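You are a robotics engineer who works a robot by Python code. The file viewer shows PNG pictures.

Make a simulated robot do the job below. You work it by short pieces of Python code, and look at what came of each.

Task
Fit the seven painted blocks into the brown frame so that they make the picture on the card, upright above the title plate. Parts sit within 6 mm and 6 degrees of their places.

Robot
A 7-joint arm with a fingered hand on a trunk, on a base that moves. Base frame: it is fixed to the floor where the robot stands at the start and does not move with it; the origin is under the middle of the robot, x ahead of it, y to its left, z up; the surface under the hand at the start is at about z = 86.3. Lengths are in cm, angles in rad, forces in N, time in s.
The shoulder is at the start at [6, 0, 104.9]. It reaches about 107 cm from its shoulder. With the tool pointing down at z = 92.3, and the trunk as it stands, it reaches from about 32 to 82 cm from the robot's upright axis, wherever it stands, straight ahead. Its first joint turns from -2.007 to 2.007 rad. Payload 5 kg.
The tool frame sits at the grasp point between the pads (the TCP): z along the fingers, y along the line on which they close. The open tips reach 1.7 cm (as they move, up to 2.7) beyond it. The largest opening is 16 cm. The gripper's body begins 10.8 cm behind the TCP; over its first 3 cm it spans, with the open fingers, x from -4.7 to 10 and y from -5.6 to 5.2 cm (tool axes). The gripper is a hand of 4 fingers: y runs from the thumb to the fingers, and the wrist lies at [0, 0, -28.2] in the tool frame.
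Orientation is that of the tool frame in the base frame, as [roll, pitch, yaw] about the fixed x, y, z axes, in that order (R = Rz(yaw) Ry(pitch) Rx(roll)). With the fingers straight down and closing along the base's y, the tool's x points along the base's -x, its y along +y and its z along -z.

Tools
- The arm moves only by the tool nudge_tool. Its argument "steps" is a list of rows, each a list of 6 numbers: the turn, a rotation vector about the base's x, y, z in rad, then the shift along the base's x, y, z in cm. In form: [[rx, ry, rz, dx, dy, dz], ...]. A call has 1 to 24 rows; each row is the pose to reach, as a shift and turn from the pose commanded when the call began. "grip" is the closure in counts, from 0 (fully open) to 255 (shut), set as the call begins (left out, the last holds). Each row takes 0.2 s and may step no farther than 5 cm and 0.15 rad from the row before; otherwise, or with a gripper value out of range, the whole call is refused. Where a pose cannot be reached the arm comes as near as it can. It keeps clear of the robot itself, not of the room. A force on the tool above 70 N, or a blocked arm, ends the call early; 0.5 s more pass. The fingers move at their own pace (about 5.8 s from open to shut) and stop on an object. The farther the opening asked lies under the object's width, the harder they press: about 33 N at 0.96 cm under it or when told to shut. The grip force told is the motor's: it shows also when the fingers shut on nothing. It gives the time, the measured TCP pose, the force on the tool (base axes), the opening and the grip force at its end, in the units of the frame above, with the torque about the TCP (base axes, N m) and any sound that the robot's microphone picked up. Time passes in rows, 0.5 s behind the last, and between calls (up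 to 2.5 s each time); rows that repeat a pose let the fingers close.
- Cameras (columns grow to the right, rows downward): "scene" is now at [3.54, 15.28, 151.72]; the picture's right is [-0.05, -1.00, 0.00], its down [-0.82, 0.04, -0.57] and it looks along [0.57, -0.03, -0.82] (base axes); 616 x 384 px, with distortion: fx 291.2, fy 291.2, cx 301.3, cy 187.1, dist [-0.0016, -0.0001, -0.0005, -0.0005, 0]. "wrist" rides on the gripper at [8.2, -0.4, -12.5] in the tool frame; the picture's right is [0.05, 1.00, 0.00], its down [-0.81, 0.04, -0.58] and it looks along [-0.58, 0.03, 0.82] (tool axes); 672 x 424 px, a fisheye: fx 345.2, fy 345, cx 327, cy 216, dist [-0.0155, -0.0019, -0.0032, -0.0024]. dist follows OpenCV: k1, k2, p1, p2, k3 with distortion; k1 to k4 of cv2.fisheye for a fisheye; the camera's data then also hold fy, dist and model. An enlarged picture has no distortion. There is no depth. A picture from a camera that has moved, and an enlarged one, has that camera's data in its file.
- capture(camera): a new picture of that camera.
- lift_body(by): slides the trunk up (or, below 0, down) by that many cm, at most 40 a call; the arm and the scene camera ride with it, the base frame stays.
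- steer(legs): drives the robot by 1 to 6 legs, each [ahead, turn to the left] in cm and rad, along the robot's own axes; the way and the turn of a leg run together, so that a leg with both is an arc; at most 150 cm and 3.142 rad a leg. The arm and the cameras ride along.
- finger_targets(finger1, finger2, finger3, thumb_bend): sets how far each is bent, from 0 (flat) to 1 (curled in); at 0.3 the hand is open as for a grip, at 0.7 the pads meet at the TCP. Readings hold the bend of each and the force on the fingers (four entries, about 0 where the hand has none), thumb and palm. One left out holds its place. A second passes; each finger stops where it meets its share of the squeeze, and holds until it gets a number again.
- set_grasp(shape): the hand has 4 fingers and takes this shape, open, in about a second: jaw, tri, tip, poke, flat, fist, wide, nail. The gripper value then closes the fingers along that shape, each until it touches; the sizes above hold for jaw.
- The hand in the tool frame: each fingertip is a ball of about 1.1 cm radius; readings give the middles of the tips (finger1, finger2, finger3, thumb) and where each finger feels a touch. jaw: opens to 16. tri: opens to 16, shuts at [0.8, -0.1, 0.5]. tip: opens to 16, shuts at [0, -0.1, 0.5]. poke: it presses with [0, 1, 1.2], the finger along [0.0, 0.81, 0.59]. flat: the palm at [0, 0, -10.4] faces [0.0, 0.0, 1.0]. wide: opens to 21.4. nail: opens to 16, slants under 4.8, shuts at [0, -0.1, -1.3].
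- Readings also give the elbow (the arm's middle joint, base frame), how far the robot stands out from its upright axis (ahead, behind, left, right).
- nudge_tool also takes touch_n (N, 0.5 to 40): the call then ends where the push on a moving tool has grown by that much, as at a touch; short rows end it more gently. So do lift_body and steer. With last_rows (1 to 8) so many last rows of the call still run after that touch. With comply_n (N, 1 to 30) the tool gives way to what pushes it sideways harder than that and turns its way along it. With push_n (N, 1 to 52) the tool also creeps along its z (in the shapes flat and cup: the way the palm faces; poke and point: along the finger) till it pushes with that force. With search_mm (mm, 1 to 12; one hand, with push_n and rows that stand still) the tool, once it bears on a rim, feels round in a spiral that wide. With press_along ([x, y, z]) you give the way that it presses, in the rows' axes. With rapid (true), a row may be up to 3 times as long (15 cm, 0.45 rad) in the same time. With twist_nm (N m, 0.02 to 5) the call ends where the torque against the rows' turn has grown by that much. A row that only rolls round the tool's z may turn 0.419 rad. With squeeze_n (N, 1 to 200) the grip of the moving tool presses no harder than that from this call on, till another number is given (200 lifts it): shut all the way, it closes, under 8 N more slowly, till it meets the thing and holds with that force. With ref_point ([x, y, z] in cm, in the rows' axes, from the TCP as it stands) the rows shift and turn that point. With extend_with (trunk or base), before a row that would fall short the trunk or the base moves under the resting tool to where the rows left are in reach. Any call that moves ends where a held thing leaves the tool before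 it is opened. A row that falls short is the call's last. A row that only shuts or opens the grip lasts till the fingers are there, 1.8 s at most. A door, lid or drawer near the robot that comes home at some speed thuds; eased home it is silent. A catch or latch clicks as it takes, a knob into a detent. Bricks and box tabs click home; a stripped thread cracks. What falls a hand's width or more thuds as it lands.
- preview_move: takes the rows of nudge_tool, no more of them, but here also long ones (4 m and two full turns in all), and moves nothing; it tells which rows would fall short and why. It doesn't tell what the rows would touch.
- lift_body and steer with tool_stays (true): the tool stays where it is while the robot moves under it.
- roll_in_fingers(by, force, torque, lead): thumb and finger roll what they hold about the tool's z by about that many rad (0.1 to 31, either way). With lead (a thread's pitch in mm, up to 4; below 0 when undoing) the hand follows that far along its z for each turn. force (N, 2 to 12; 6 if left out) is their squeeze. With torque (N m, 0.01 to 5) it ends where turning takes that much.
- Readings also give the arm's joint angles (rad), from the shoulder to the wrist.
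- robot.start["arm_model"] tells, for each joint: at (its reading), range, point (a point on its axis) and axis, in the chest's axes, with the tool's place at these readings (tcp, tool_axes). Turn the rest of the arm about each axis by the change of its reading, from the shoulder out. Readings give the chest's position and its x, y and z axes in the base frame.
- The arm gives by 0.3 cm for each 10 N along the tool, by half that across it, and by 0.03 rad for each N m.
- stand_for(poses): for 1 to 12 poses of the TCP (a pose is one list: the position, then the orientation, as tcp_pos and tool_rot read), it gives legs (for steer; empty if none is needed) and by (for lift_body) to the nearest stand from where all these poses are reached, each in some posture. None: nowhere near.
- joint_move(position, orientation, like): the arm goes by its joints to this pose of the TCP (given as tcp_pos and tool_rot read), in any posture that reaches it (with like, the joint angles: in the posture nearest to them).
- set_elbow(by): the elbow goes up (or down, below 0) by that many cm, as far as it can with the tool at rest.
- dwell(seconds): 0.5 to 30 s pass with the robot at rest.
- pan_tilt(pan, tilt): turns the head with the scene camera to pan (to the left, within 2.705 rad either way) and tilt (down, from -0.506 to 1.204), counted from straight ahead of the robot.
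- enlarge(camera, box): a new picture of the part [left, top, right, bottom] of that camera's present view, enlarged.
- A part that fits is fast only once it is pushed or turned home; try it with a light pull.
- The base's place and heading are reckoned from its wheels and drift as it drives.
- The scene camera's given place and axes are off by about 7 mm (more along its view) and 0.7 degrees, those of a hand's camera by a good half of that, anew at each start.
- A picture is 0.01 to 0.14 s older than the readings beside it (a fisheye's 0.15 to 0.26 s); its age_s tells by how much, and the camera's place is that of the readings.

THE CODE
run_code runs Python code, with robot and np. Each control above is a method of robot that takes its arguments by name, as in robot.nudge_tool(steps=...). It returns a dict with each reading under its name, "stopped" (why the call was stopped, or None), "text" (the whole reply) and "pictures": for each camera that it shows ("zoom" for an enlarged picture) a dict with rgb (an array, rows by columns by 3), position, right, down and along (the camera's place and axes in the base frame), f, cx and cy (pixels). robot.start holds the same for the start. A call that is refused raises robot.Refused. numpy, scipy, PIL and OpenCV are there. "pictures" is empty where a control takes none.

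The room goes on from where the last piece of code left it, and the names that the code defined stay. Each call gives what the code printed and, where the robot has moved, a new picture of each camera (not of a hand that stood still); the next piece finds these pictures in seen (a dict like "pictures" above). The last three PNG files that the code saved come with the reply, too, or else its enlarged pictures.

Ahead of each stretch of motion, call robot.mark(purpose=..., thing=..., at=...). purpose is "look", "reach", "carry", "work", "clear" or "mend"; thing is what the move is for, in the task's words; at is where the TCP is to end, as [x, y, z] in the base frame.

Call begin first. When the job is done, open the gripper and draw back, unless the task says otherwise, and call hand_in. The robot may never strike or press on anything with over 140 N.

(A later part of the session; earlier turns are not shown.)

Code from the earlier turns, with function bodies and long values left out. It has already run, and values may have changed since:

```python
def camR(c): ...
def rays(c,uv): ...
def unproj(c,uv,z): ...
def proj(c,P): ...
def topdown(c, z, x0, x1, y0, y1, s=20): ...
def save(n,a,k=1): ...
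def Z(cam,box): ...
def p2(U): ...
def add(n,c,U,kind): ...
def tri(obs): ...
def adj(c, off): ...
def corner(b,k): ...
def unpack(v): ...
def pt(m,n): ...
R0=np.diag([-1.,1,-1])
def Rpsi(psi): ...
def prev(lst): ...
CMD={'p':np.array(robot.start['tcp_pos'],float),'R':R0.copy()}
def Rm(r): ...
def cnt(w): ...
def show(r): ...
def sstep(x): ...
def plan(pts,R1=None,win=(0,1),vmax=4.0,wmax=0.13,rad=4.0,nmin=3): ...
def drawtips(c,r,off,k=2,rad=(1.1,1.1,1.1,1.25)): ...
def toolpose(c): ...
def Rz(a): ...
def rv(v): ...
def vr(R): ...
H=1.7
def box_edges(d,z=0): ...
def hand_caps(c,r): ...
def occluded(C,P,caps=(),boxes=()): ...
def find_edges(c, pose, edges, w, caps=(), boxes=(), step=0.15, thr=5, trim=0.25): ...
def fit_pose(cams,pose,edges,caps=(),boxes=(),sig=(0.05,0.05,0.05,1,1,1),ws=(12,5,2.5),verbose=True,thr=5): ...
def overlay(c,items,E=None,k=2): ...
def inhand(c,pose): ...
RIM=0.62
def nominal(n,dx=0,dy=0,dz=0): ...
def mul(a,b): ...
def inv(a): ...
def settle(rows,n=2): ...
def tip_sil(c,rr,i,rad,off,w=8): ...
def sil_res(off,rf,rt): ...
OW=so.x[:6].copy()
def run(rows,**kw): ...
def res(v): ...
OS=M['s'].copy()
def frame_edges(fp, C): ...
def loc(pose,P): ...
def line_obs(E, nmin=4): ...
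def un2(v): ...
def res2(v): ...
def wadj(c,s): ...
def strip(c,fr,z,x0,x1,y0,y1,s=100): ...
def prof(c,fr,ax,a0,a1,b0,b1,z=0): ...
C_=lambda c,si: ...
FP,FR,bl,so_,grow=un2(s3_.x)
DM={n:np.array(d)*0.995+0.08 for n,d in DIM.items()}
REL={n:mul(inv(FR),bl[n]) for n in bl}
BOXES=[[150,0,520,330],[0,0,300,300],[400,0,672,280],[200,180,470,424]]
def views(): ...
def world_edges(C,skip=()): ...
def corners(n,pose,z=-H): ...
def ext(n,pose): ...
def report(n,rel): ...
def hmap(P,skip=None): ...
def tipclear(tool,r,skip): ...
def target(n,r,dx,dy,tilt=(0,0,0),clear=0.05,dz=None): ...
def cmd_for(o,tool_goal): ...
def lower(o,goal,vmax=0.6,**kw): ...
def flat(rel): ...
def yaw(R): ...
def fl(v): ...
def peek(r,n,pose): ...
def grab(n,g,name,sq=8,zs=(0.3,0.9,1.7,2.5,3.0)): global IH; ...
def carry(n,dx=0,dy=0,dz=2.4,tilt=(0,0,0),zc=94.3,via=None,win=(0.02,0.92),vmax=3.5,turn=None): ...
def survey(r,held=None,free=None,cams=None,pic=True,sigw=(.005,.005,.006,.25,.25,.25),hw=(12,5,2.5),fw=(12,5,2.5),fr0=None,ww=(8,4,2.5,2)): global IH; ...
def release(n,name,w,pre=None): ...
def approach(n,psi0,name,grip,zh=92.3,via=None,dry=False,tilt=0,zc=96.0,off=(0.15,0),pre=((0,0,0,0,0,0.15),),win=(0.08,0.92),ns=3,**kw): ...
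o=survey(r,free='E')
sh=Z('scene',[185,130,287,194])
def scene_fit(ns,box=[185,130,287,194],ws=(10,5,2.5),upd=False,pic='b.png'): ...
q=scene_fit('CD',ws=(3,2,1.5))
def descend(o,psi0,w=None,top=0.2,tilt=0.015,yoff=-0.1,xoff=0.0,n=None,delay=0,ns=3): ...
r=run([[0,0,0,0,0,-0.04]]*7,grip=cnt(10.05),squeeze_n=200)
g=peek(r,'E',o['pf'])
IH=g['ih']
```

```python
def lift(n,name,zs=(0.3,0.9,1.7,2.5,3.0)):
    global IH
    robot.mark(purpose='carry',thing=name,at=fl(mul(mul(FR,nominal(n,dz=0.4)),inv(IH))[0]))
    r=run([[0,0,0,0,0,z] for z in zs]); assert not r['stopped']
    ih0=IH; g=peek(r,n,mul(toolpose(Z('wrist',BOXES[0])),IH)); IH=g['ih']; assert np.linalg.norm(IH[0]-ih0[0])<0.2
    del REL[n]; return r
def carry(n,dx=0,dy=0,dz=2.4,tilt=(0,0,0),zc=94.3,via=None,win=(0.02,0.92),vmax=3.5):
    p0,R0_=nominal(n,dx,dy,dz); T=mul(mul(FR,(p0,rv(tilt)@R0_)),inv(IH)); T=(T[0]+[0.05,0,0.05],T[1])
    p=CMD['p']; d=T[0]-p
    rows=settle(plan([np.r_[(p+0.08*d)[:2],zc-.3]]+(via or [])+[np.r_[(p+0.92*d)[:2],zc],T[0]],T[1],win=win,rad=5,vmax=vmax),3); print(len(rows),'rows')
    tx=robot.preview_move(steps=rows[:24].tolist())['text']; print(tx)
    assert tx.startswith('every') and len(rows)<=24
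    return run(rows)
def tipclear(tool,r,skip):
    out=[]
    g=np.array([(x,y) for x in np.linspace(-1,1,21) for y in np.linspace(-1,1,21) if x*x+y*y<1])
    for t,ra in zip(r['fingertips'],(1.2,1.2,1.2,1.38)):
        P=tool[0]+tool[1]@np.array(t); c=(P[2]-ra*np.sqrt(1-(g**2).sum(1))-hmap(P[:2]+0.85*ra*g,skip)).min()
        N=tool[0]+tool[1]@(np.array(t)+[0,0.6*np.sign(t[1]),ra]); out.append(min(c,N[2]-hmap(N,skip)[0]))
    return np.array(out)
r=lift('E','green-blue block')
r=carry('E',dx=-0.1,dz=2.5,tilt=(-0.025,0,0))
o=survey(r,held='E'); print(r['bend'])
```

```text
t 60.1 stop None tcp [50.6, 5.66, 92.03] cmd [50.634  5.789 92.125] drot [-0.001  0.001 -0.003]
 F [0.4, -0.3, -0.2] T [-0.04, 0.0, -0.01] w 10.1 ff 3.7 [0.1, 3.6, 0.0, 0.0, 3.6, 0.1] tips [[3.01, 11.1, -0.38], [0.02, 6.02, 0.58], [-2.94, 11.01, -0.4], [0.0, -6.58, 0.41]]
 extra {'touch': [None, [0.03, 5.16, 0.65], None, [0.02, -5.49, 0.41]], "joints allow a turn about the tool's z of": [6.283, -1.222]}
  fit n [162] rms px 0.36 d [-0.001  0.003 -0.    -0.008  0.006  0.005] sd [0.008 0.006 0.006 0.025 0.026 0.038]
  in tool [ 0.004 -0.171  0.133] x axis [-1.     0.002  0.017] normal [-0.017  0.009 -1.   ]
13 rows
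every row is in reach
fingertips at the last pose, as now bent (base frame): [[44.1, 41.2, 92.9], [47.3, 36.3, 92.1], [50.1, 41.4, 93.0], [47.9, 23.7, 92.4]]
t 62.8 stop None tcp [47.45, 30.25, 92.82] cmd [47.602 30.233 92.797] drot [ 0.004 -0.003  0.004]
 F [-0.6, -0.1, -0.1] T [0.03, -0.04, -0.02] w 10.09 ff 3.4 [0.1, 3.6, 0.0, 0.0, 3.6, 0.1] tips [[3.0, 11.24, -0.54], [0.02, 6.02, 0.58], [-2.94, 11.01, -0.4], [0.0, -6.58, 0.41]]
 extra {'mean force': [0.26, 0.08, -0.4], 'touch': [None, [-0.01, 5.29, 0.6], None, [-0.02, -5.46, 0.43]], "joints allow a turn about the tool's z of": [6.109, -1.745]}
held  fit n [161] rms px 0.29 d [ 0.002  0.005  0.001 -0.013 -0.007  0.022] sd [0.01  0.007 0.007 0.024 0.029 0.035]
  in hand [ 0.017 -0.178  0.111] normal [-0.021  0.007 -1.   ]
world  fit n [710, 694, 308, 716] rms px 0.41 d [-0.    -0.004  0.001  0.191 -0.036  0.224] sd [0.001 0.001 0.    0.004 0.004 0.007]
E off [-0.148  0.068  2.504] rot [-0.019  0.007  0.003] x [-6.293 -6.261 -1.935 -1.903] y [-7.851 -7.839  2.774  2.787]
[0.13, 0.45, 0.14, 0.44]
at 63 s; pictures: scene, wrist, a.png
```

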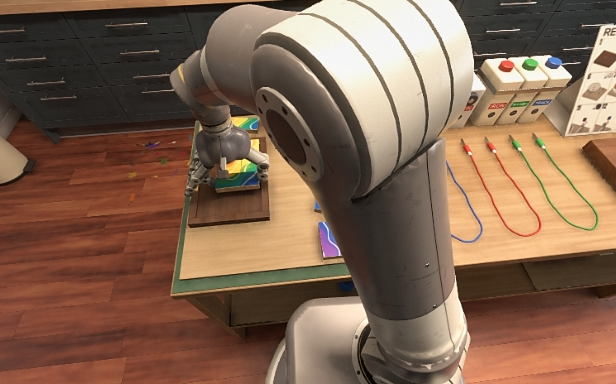

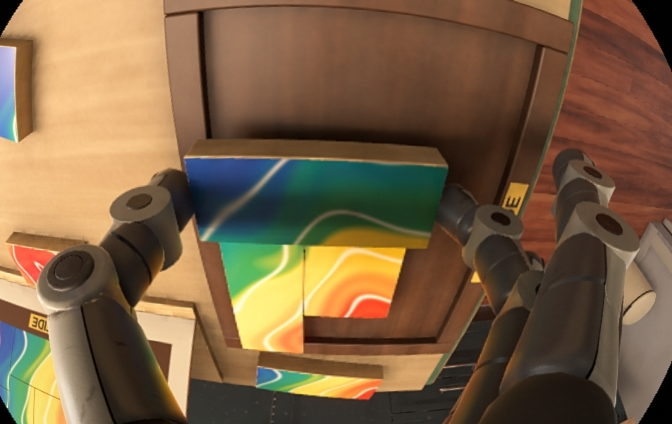

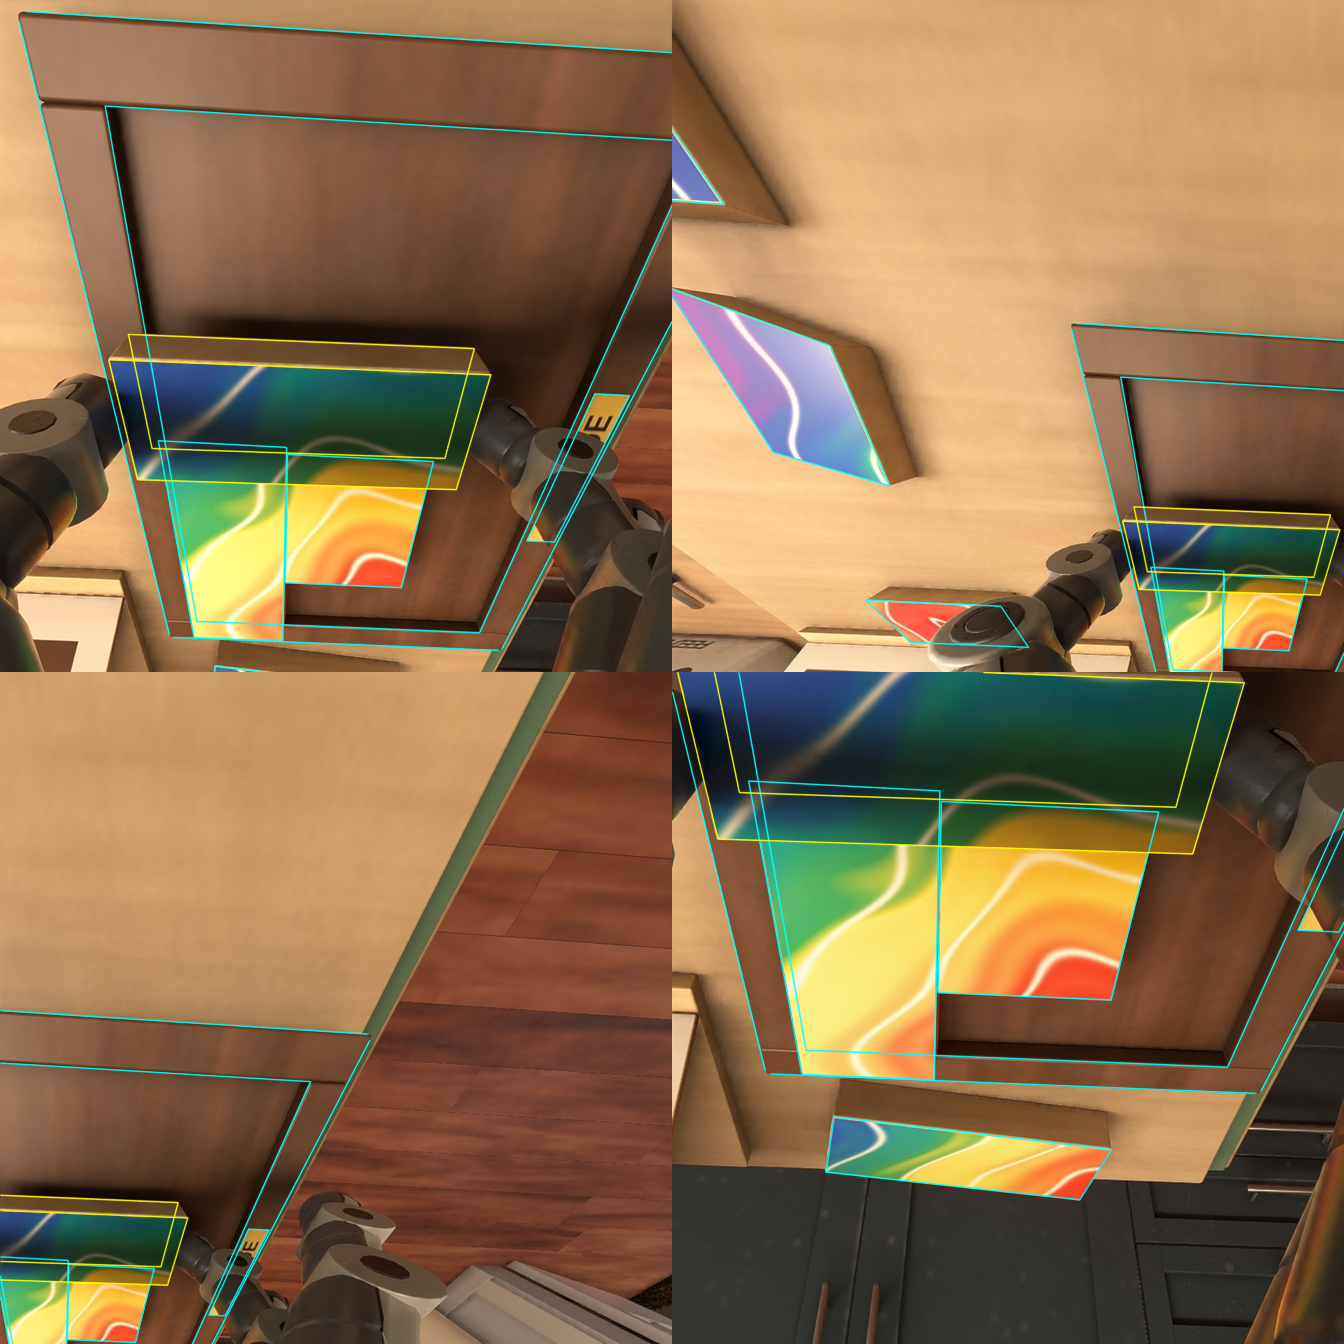

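```python
def lower(o,goal,vmax=0.6,ns=3,**kw):
    p,R=cmd_for(o,mul(mul(o['fr'],goal),inv(IH))); d=p-CMD['p']; w=vr(R@CMD['R'].T)
    n=max(1,int(np.ceil(1.5*np.linalg.norm(d)/vmax))); t=np.arange(1,n+1)/n; a=sstep(t/0.8); b=sstep(t)
    print('move',d,w)
    return run(settle(np.c_[a[:,None]*w,a*d[0],a*d[1],b*d[2]],ns),**kw)
goal=target('E',r,0.04,-0.03,(-0.035,0.004,0),clear=0.13)
r=lower(o,goal)
o=survey(r,held='E',hw=(3,2.5,2)); print(tipclear(mul(inv(o['fr']),o['tp']),r,'E'))
sh=Z('scene',[190,150,280,206]); save('b.png',sh['rgb'],2)
```

```text
clearances [0.692 0.391 0.663 0.13  0.356] dz 0.5508420670067514
move [ 0.194 -0.06  -1.956] [-0.016 -0.004 -0.003]
t 64.5 stop None tcp [47.83, 30.28, 90.84] cmd [47.796 30.173 90.842] drot [0.004 0.005 0.005]
 F [-0.3, 0.3, -1.1] T [-0.03, -0.01, 0.0] w 10.09 ff 2.5 [0.0, 3.6, 0.0, 0.1, 3.6, 0.0] tips [[3.0, 11.24, -0.54], [0.02, 6.02, 0.58], [-2.94, 11.01, -0.4], [0.0, -6.58, 0.41]]
 extra {'mean force': [-0.03, -0.1, -0.55], 'touch': [None, [-0.07, 5.17, 0.67], None, [-0.05, -5.54, 0.47]], "joints allow a turn about the tool's z of": [6.109, -1.745]}
held  fit n [155] rms px 0.39 d [ 0.    -0.    -0.    -0.    -0.     0.005] sd [0.004 0.003 0.003 0.018 0.018 0.025]
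  in hand [ 0.017 -0.179  0.106] normal [-0.021  0.007 -1.   ]
world  fit n [493, 608, 256, 704] rms px 0.44 d [ 0.    -0.006  0.001  0.095 -0.003  0.208] sd [0.001 0.001 0.    0.004 0.004 0.006]
E off [ 0.095 -0.079  0.568] rot [-0.035  0.012  0.003] x [-6.052 -6.015 -1.694 -1.657] y [-7.996 -7.983  2.624  2.638]
[0.728 0.403 0.652 0.142]
at 65 s; pictures: scene, wrist, a.png, b.png
```

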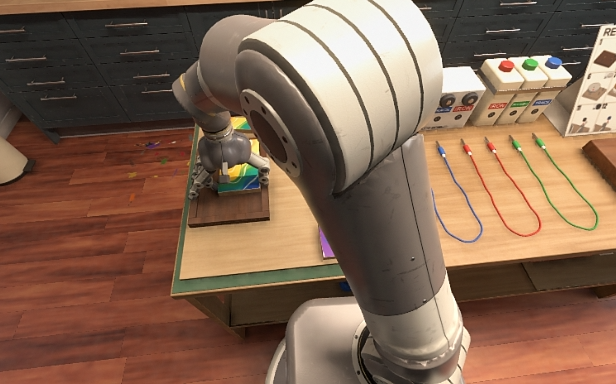

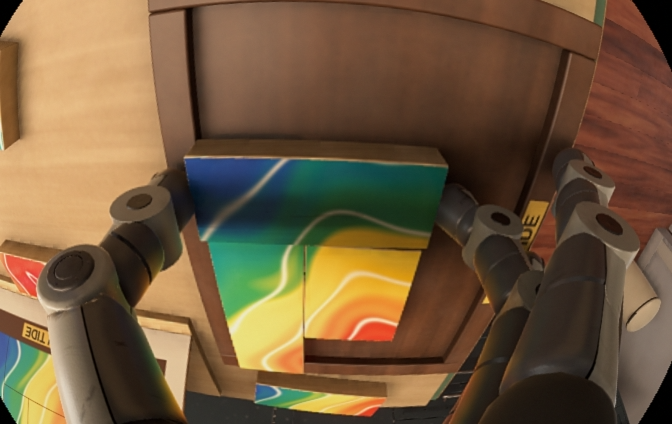

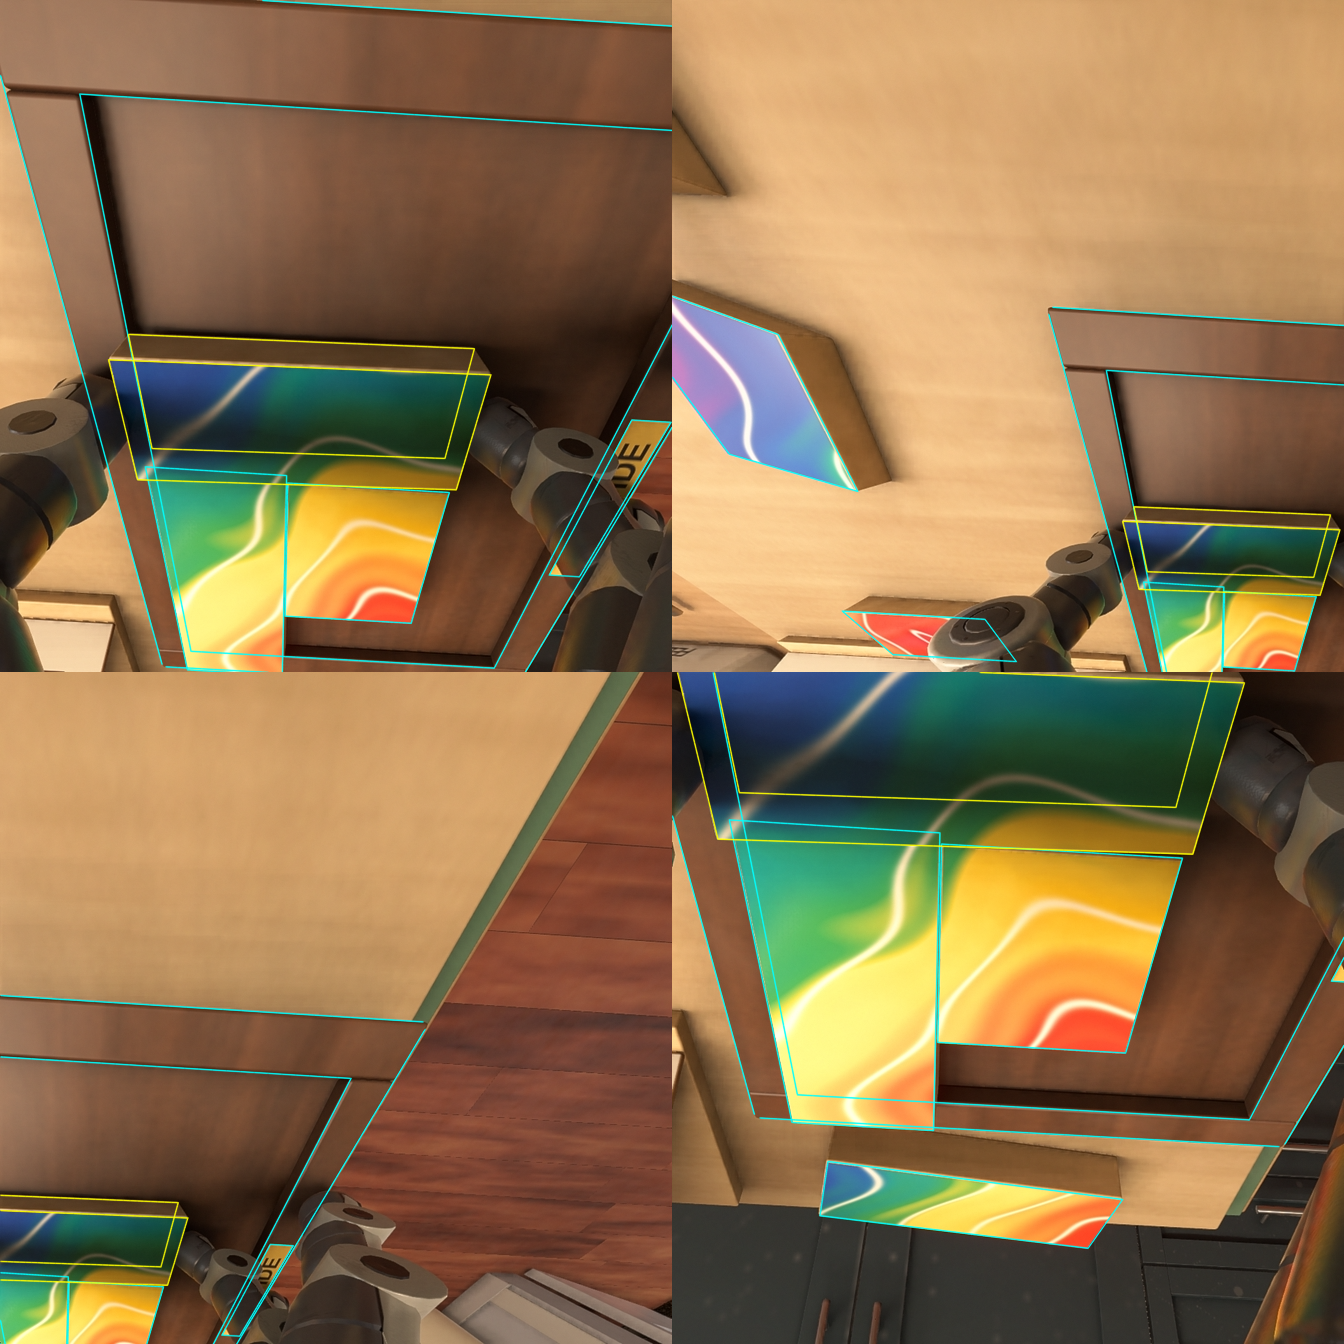

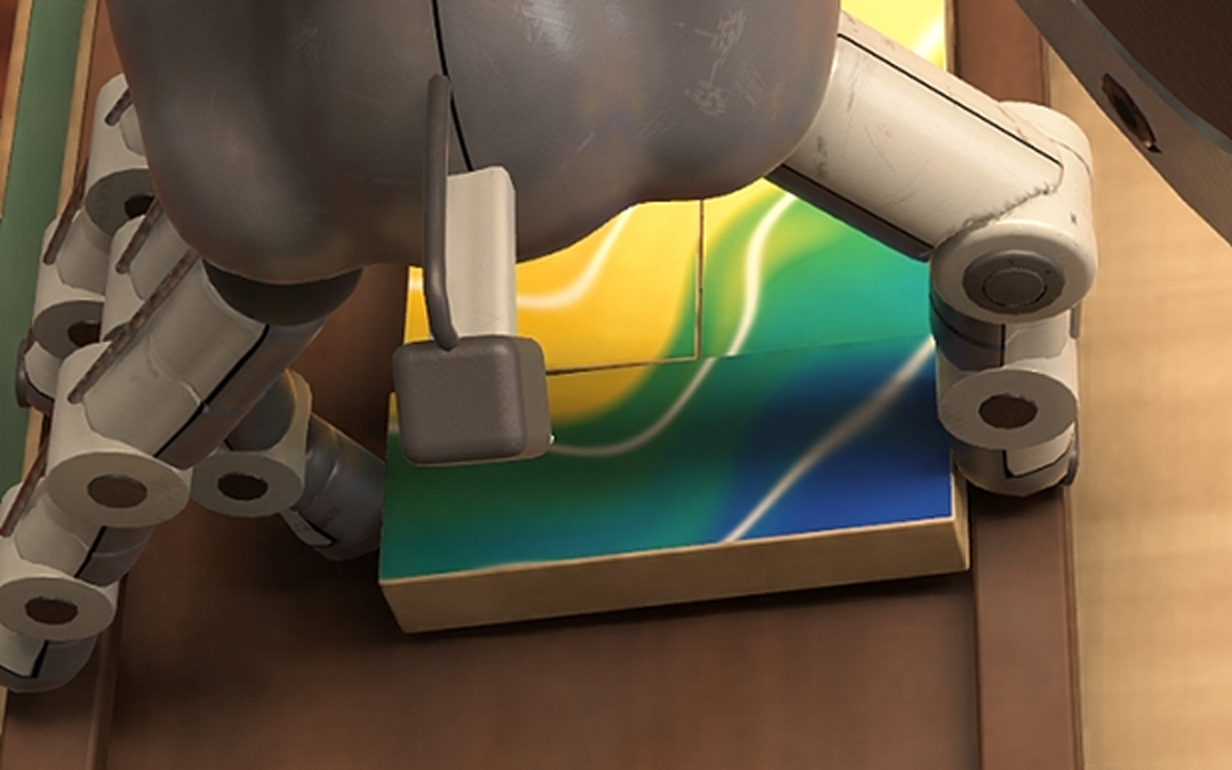

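```python
def release(n,name,w,o,pre=None):
    if pre is not None: run([pre])
    robot.mark(purpose='clear',thing=name,at=fl([CMD['p'][0],CMD['p'][1],94]))
    r=run([[0]*6]*4,grip=cnt(w)); print(r['bend'])
    rel=o['rel']; REL[n]=flat((rel[0]+rel[1]@[0,0,-H],rel[1]))
    return r
r=release('E','green-blue block',12.2,o)
o=survey(r,free='E',fw=(5,3,2)); report('E',o['rel'])
sh=Z('scene',[190,150,280,206]); save('b.png',sh['rgb'],2)
```

```text
t 66.5 stop None tcp [47.82, 30.28, 90.87] cmd [47.796 30.173 90.842] drot [0.004 0.005 0.005]
 F [0.1, 0.1, 0.7] T [0.0, 0.02, -0.02] w 12.13 ff 0.0 [0.0, 0.1, 0.1, 0.1, 0.1, 0.0] tips [[2.96, 12.18, -1.16], [0.02, 7.13, 0.64], [-3.01, 12.3, -1.34], [0.02, -7.43, 0.39]]
 extra {'mean force': [0.05, 0.13, -0.07], "joints allow a turn about the tool's z of": [6.109, -1.745]}
[0.03, 0.4, 0.02, 0.4]
world  fit n [561, 666, 331, 757] rms px 0.45 d [-0.    -0.006  0.     0.085 -0.028  0.201] sd [0.001 0.    0.    0.004 0.004 0.006]
free  fit n [176] rms px 0.52 d [-0.     0.     0.002  0.036  0.055  0.008] sd [0.002 0.002 0.004 0.021 0.014 0.028]
  in tool [ 0.006 -0.183  0.693] axes [-1.     0.005  0.01 ] [-0.01  -0.027 -1.   ]
E off [ 0.133 -0.026  0.008] rot [-0.     0.     0.005] x [-6.024 -5.969 -1.665 -1.611] y [-7.951 -7.929  2.676  2.698]
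at 67 s; pictures: scene, wrist, a.png, b.png
```

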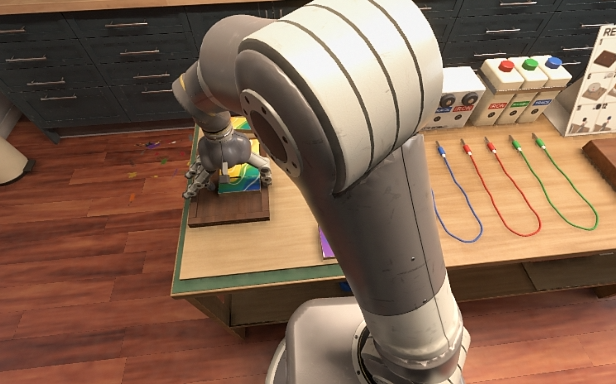

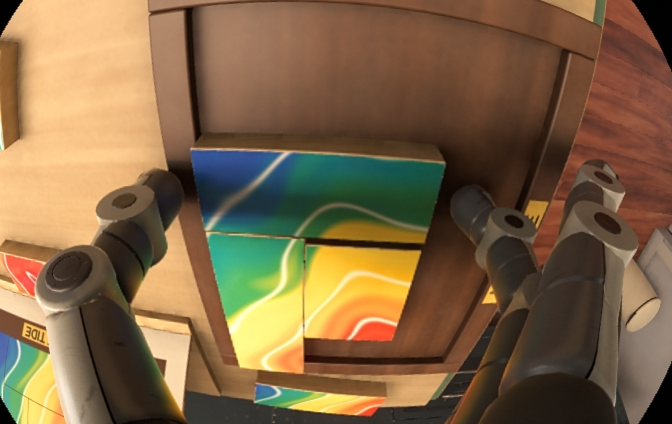

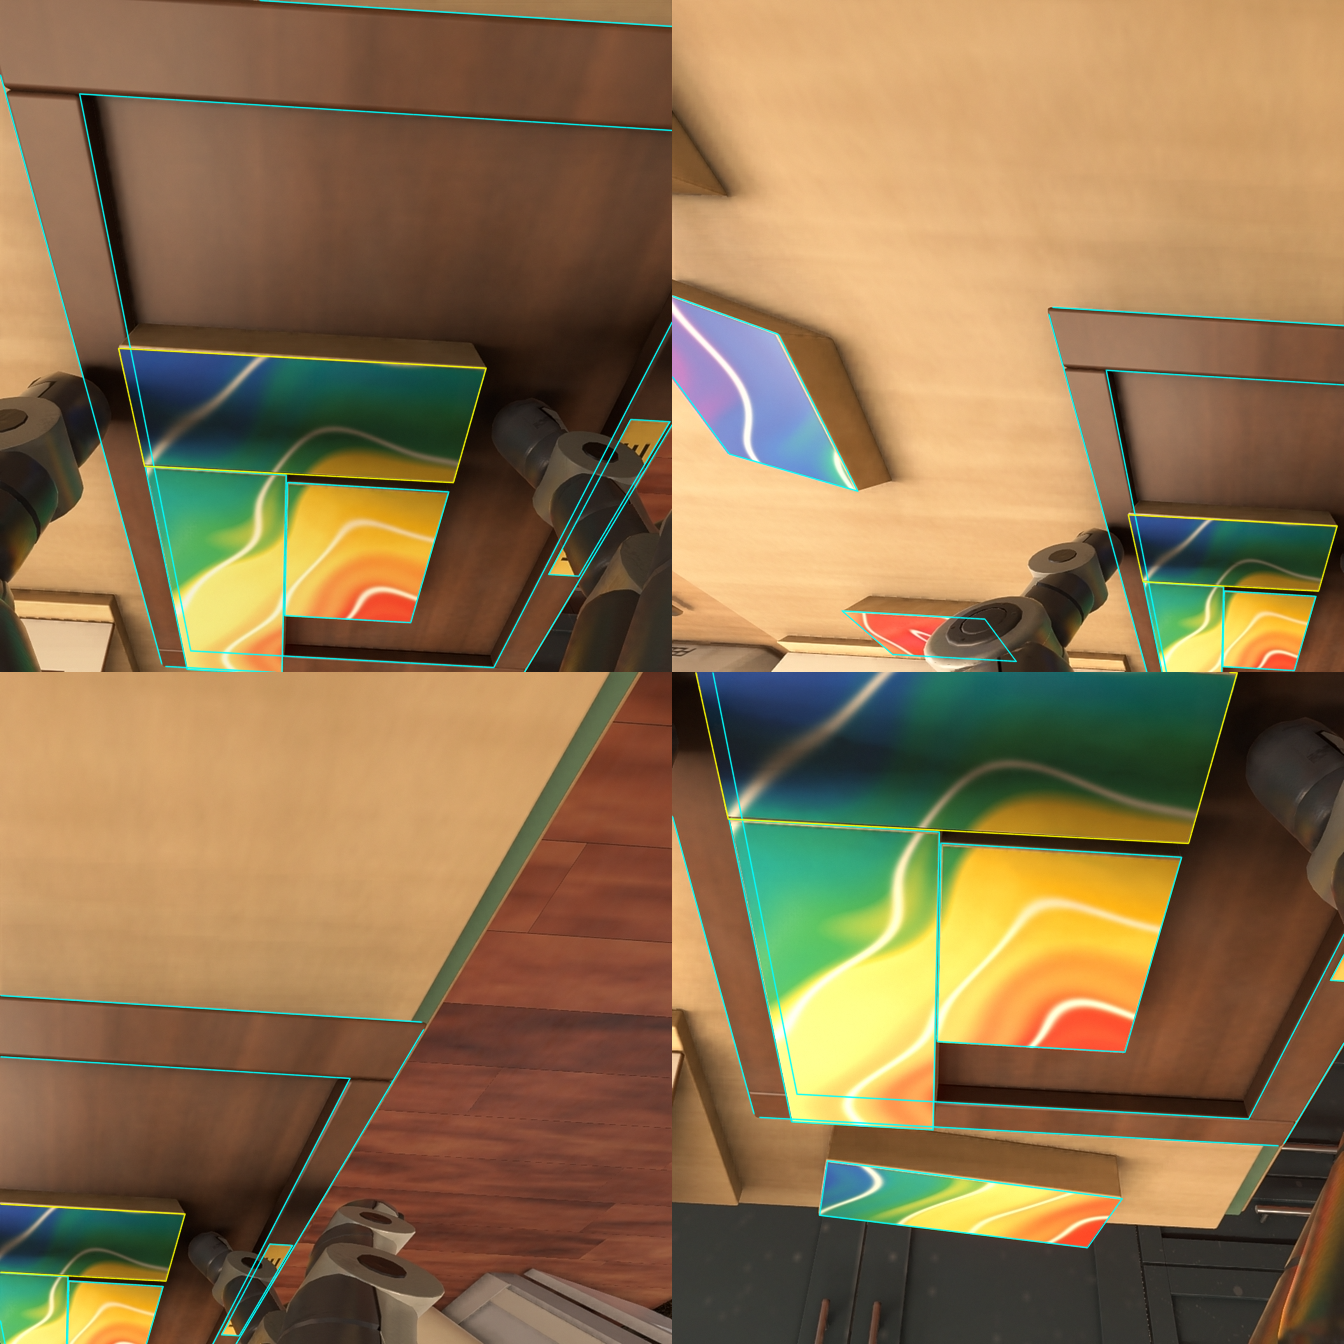

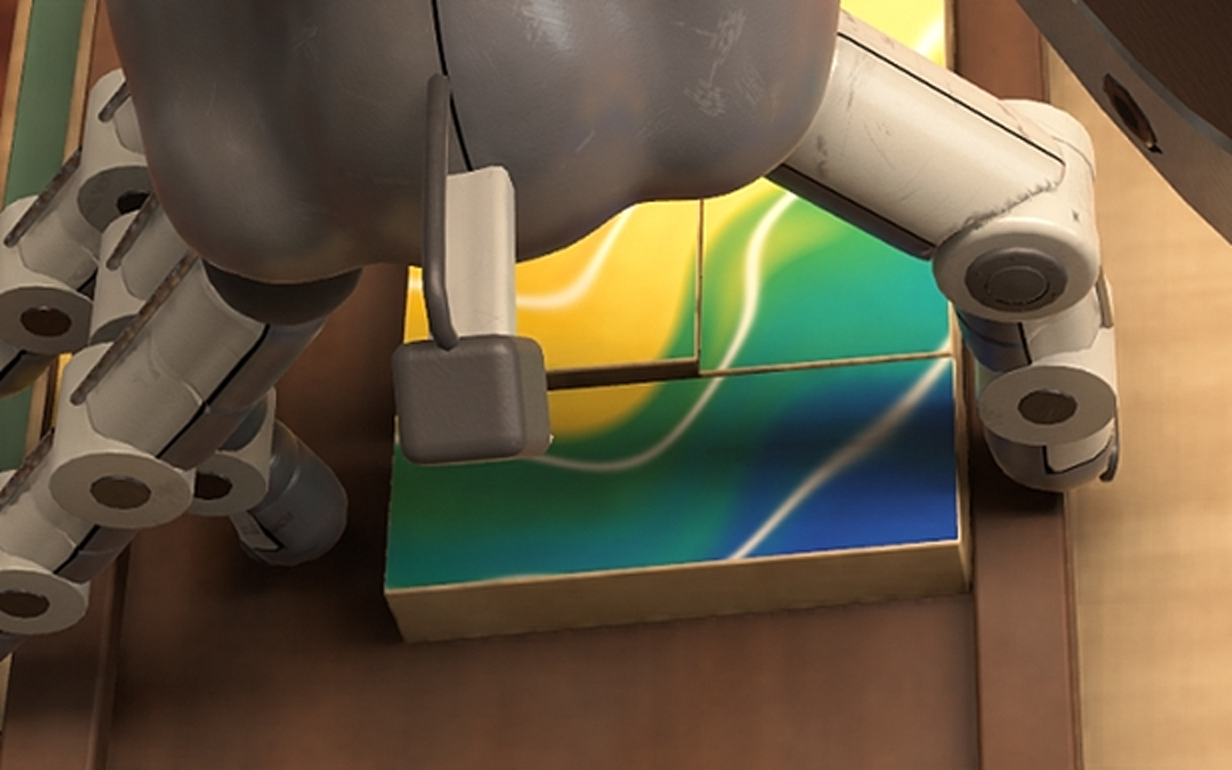

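```python
REL['E']=flat(o['rel']); REL['E']=(REL['E'][0]+[-0.02,0,0],REL['E'][1])
FR=(FR[0]+[0.1,-0.02,0.15],FR[1])
Tg=mul(o['fr'],(np.array([8.25,-8.25,1.42]),R0))
p,R=cmd_for(o,Tg); p0=CMD['p']
rows=settle(plan([[p0[0],p0[1],93.8],[p[0],p[1],93.8],p],R,win=(.1,.8),rad=1.3,vmax=1.8),3); print(len(rows)); print(rows[:,3:]+p0)
print(robot.preview_move(steps=rows.tolist())['text'])
robot.mark(purpose='mend',thing='yellow-red block',at=fl(p-[0.9,0,0]))
r=run(rows,grip=cnt(14.0))
o=survey(r,free='C',fw=(4,3,2)); report('C',o['rel'])
def tips_in_frame(o,r):
    T=mul(inv(o['fr']),o['tp']); return np.array([T[0]+T[1]@np.array(t) for t in r['fingertips']])
print(tips_in_frame(o,r),tipclear(mul(inv(o['fr']),o['tp']),r,None))
```

```text
17
[[47.796 30.173 91.104]
 [47.796 30.173 91.872]
 [47.894 30.131 93.135]
 [49.225 29.566 93.8  ]
 [50.857 28.874 93.8  ]
 [52.488 28.181 93.8  ]
 [54.12  27.488 93.8  ]
 [55.751 26.795 93.8  ]
 [57.383 26.102 93.8  ]
 [59.014 25.41  93.796]
 [60.108 24.945 92.816]
 [60.131 24.935 91.56 ]
 [60.131 24.935 90.809]
 [60.131 24.935 90.565]
 [60.131 24.935 90.565]
 [60.131 24.935 90.565]
 [60.131 24.935 90.565]]
every row is in reach
fingertips at the last pose, as now bent (base frame): [[56.6, 37.0, 91.6], [59.8, 32.1, 89.8], [62.6, 37.4, 91.8], [60.5, 17.6, 90.1]]
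t 70.0 stop None tcp [60.06, 25.04, 90.47] cmd [60.131 24.935 90.565] drot [0.004 0.002 0.005]
 F [-0.2, 0.3, 0.5] T [-0.01, -0.02, -0.01] w 13.86 ff 0.1 [0.0, 0.1, 0.0, 0.0, 0.0, 0.1] tips [[2.96, 12.18, -1.16], [0.04, 7.99, 0.7], [-3.01, 12.3, -1.34], [0.12, -8.34, 0.42]]
 extra {'mean force': [0.2, 0.29, 0.48], "joints allow a turn about the tool's z of": [6.109, -1.571]}
world  fit n [536, 611, 741, 363] rms px 0.50 d [-0.    -0.005 -0.002  0.172 -0.056  0.003] sd [0.001 0.001 0.    0.004 0.004 0.007]
free  fit n [86] rms px 0.37 d [-0.     0.    -0.005  0.028 -0.072  0.007] sd [0.002 0.002 0.006 0.014 0.022 0.034]
  in tool [5.531 8.02  0.351] axes [-0.004  1.     0.003] [-0.005  0.003 -1.   ]
C off [ 0.413 -0.174  0.007] rot [-0.     0.    -0.007] x [-1.228 -1.188  6.613  6.653] y [-3.127 -3.072  2.525  2.58 ]
[[  5.287   3.876   2.62 ]
 [  8.205  -0.317   0.763]
 [ 11.256   3.981   2.827]
 [  8.082 -16.647   1.002]] [2.04  0.183 1.867 1.471]
at 70 s; pictures: scene, wrist, a.png
```

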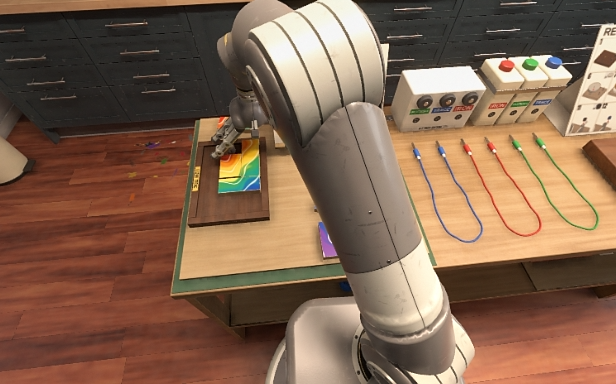

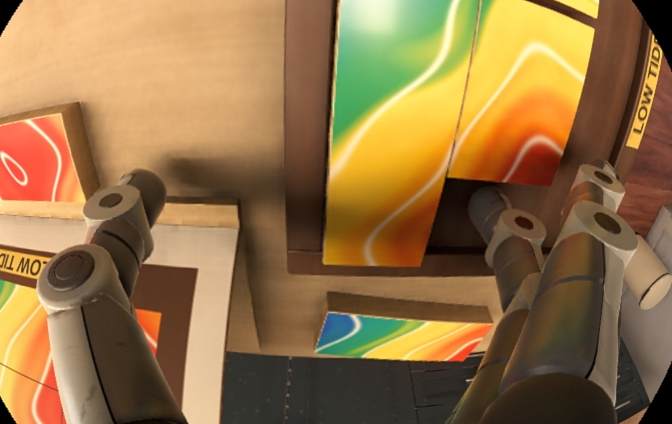

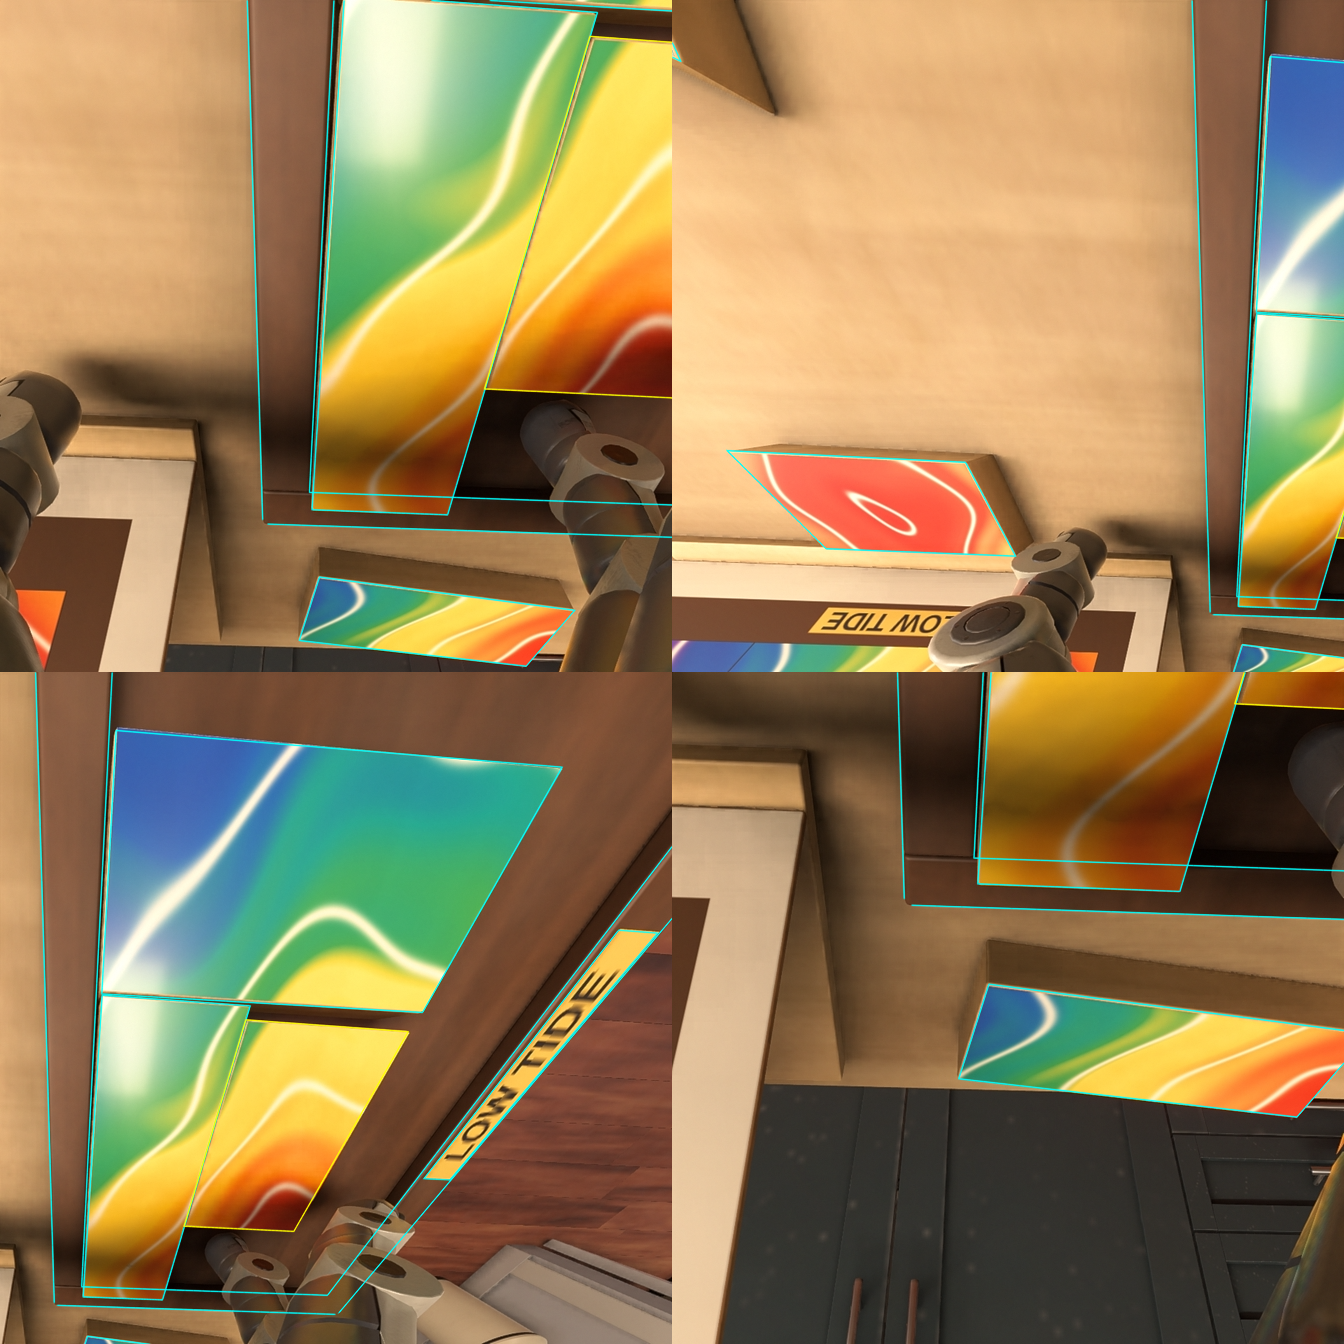

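```python
ex=FR[1][:,0]
rows=[np.r_[0,0,0,-ex*d] for d in (0.25,0.5,0.7,0.84,0.92)]
r=run(settle(np.array(rows),2))
REL['C']=(REL['C'][0]-[0.38,0,0],REL['C'][1])
o=survey(r,free='C',fw=(6,3,2)); report('C',o['rel']); print(tips_in_frame(o,r))
```

```text
t 71.5 stop None tcp [59.23, 24.89, 90.64] cmd [59.212 24.892 90.565] drot [0.007 0.002 0.002]
 F [0.2, 0.5, -0.5] T [0.04, 0.03, -0.02] w 13.86 ff 0.1 [0.0, 0.1, 0.0, 0.0, 0.0, 0.1] tips [[2.96, 12.18, -1.16], [0.04, 7.99, 0.7], [-3.01, 12.3, -1.34], [0.12, -8.34, 0.42]]
 extra {'mean force': [0.19, -0.24, -0.38], "joints allow a turn about the tool's z of": [6.283, -1.571]}
world  fit n [575, 623, 750, 395] rms px 0.51 d [-0.002 -0.005 -0.    -0.033  0.023 -0.054] sd [0.001 0.001 0.    0.004 0.004 0.007]
free  fit n [83] rms px 0.44 d [-0.     0.    -0.013  0.065 -0.046 -0.003] sd [0.002 0.002 0.005 0.014 0.021 0.038]
  in tool [4.945 8.067 0.369] axes [-0.012  1.     0.004] [-0.005  0.004 -1.   ]
C off [ 0.07  -0.149 -0.004] rot [-0.     0.    -0.015] x [-1.593 -1.507  6.247  6.333] y [-3.135 -3.016  2.517  2.636]
[[  4.36    3.853   2.63 ]
 [  7.277  -0.341   0.771]
 [ 10.33    3.953   2.842]
 [  7.143 -16.671   0.996]]
at 72 s; pictures: scene, wrist, a.png
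```

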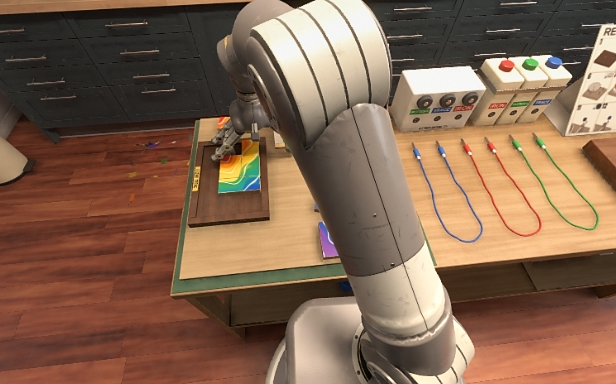

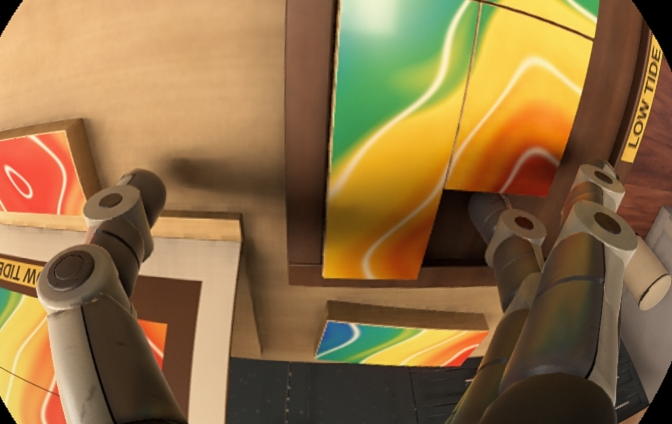

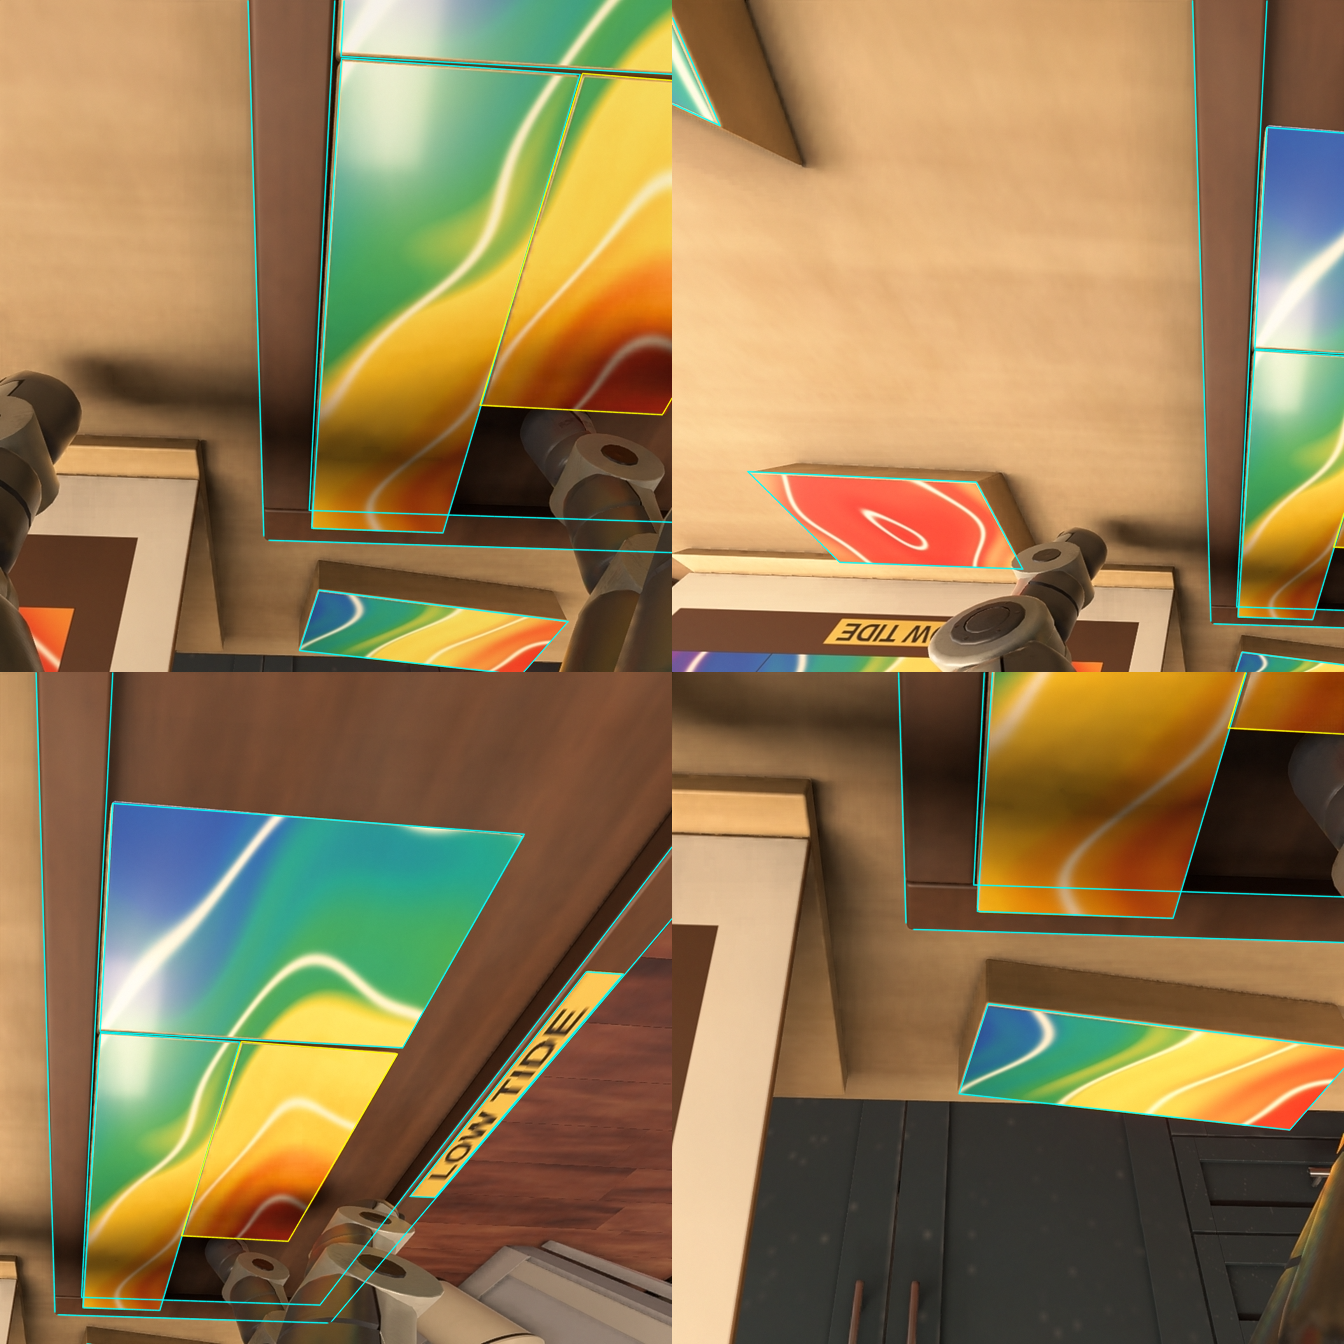

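```python
r=run(settle(np.array([np.r_[0,0,0,-ex*0.13]]),3))
REL['C']=(REL['C'][0]-[0.06,0,0],REL['C'][1])
o=survey(r,free='C',fw=(4,3,2),pic=False); report('C',o['rel']); print(tips_in_frame(o,r))
def ortho(o,k=2,z=H-RIM,box=(-13,13,-9,9),s=45,cam=None):
    c=adj(cam or o['cams'][k],OW); im=strip(c,o['fr'],z,*box,s=s)
    return im
save('a.png',ortho(o,2,box=(-7,13,-9,4),s=60))
```

```text
t 72.4 stop None tcp [59.04, 24.95, 90.55] cmd [59.082 24.885 90.565] drot [0.007 0.002 0.002]
 F [0.7, -0.4, 0.7] T [0.03, 0.02, -0.01] w 13.86 ff 0.0 [0.1, 0.2, 0.0, 0.1, 0.1, 0.0] tips [[2.96, 12.18, -1.16], [0.04, 7.99, 0.7], [-3.01, 12.3, -1.34], [0.12, -8.34, 0.42]]
 extra {'mean force': [0.22, -0.11, -0.13], "joints allow a turn about the tool's z of": [6.283, -1.571]}
world  fit n [555, 631, 751, 388] rms px 0.51 d [-0.001 -0.005 -0.001 -0.108  0.111  0.093] sd [0.001 0.001 0.    0.004 0.004 0.007]
free  fit n [84] rms px 0.53 d [-0.     0.    -0.014  0.033 -0.06   0.037] sd [0.002 0.002 0.005 0.017 0.023 0.044]
  in tool [4.978 8.017 0.347] axes [-0.013  1.     0.003] [-0.004  0.003 -1.   ]
C off [-0.021 -0.163  0.037] rot [-0.     0.    -0.016] x [-1.686 -1.597  6.154  6.243] y [-3.15  -3.027  2.501  2.625]
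[[  4.303   3.89    2.644]
 [  7.218  -0.304   0.785]
 [ 10.273   3.991   2.85 ]
 [  7.085 -16.634   1.02 ]]
at 72 s; pictures: scene, wrist, a.png
```

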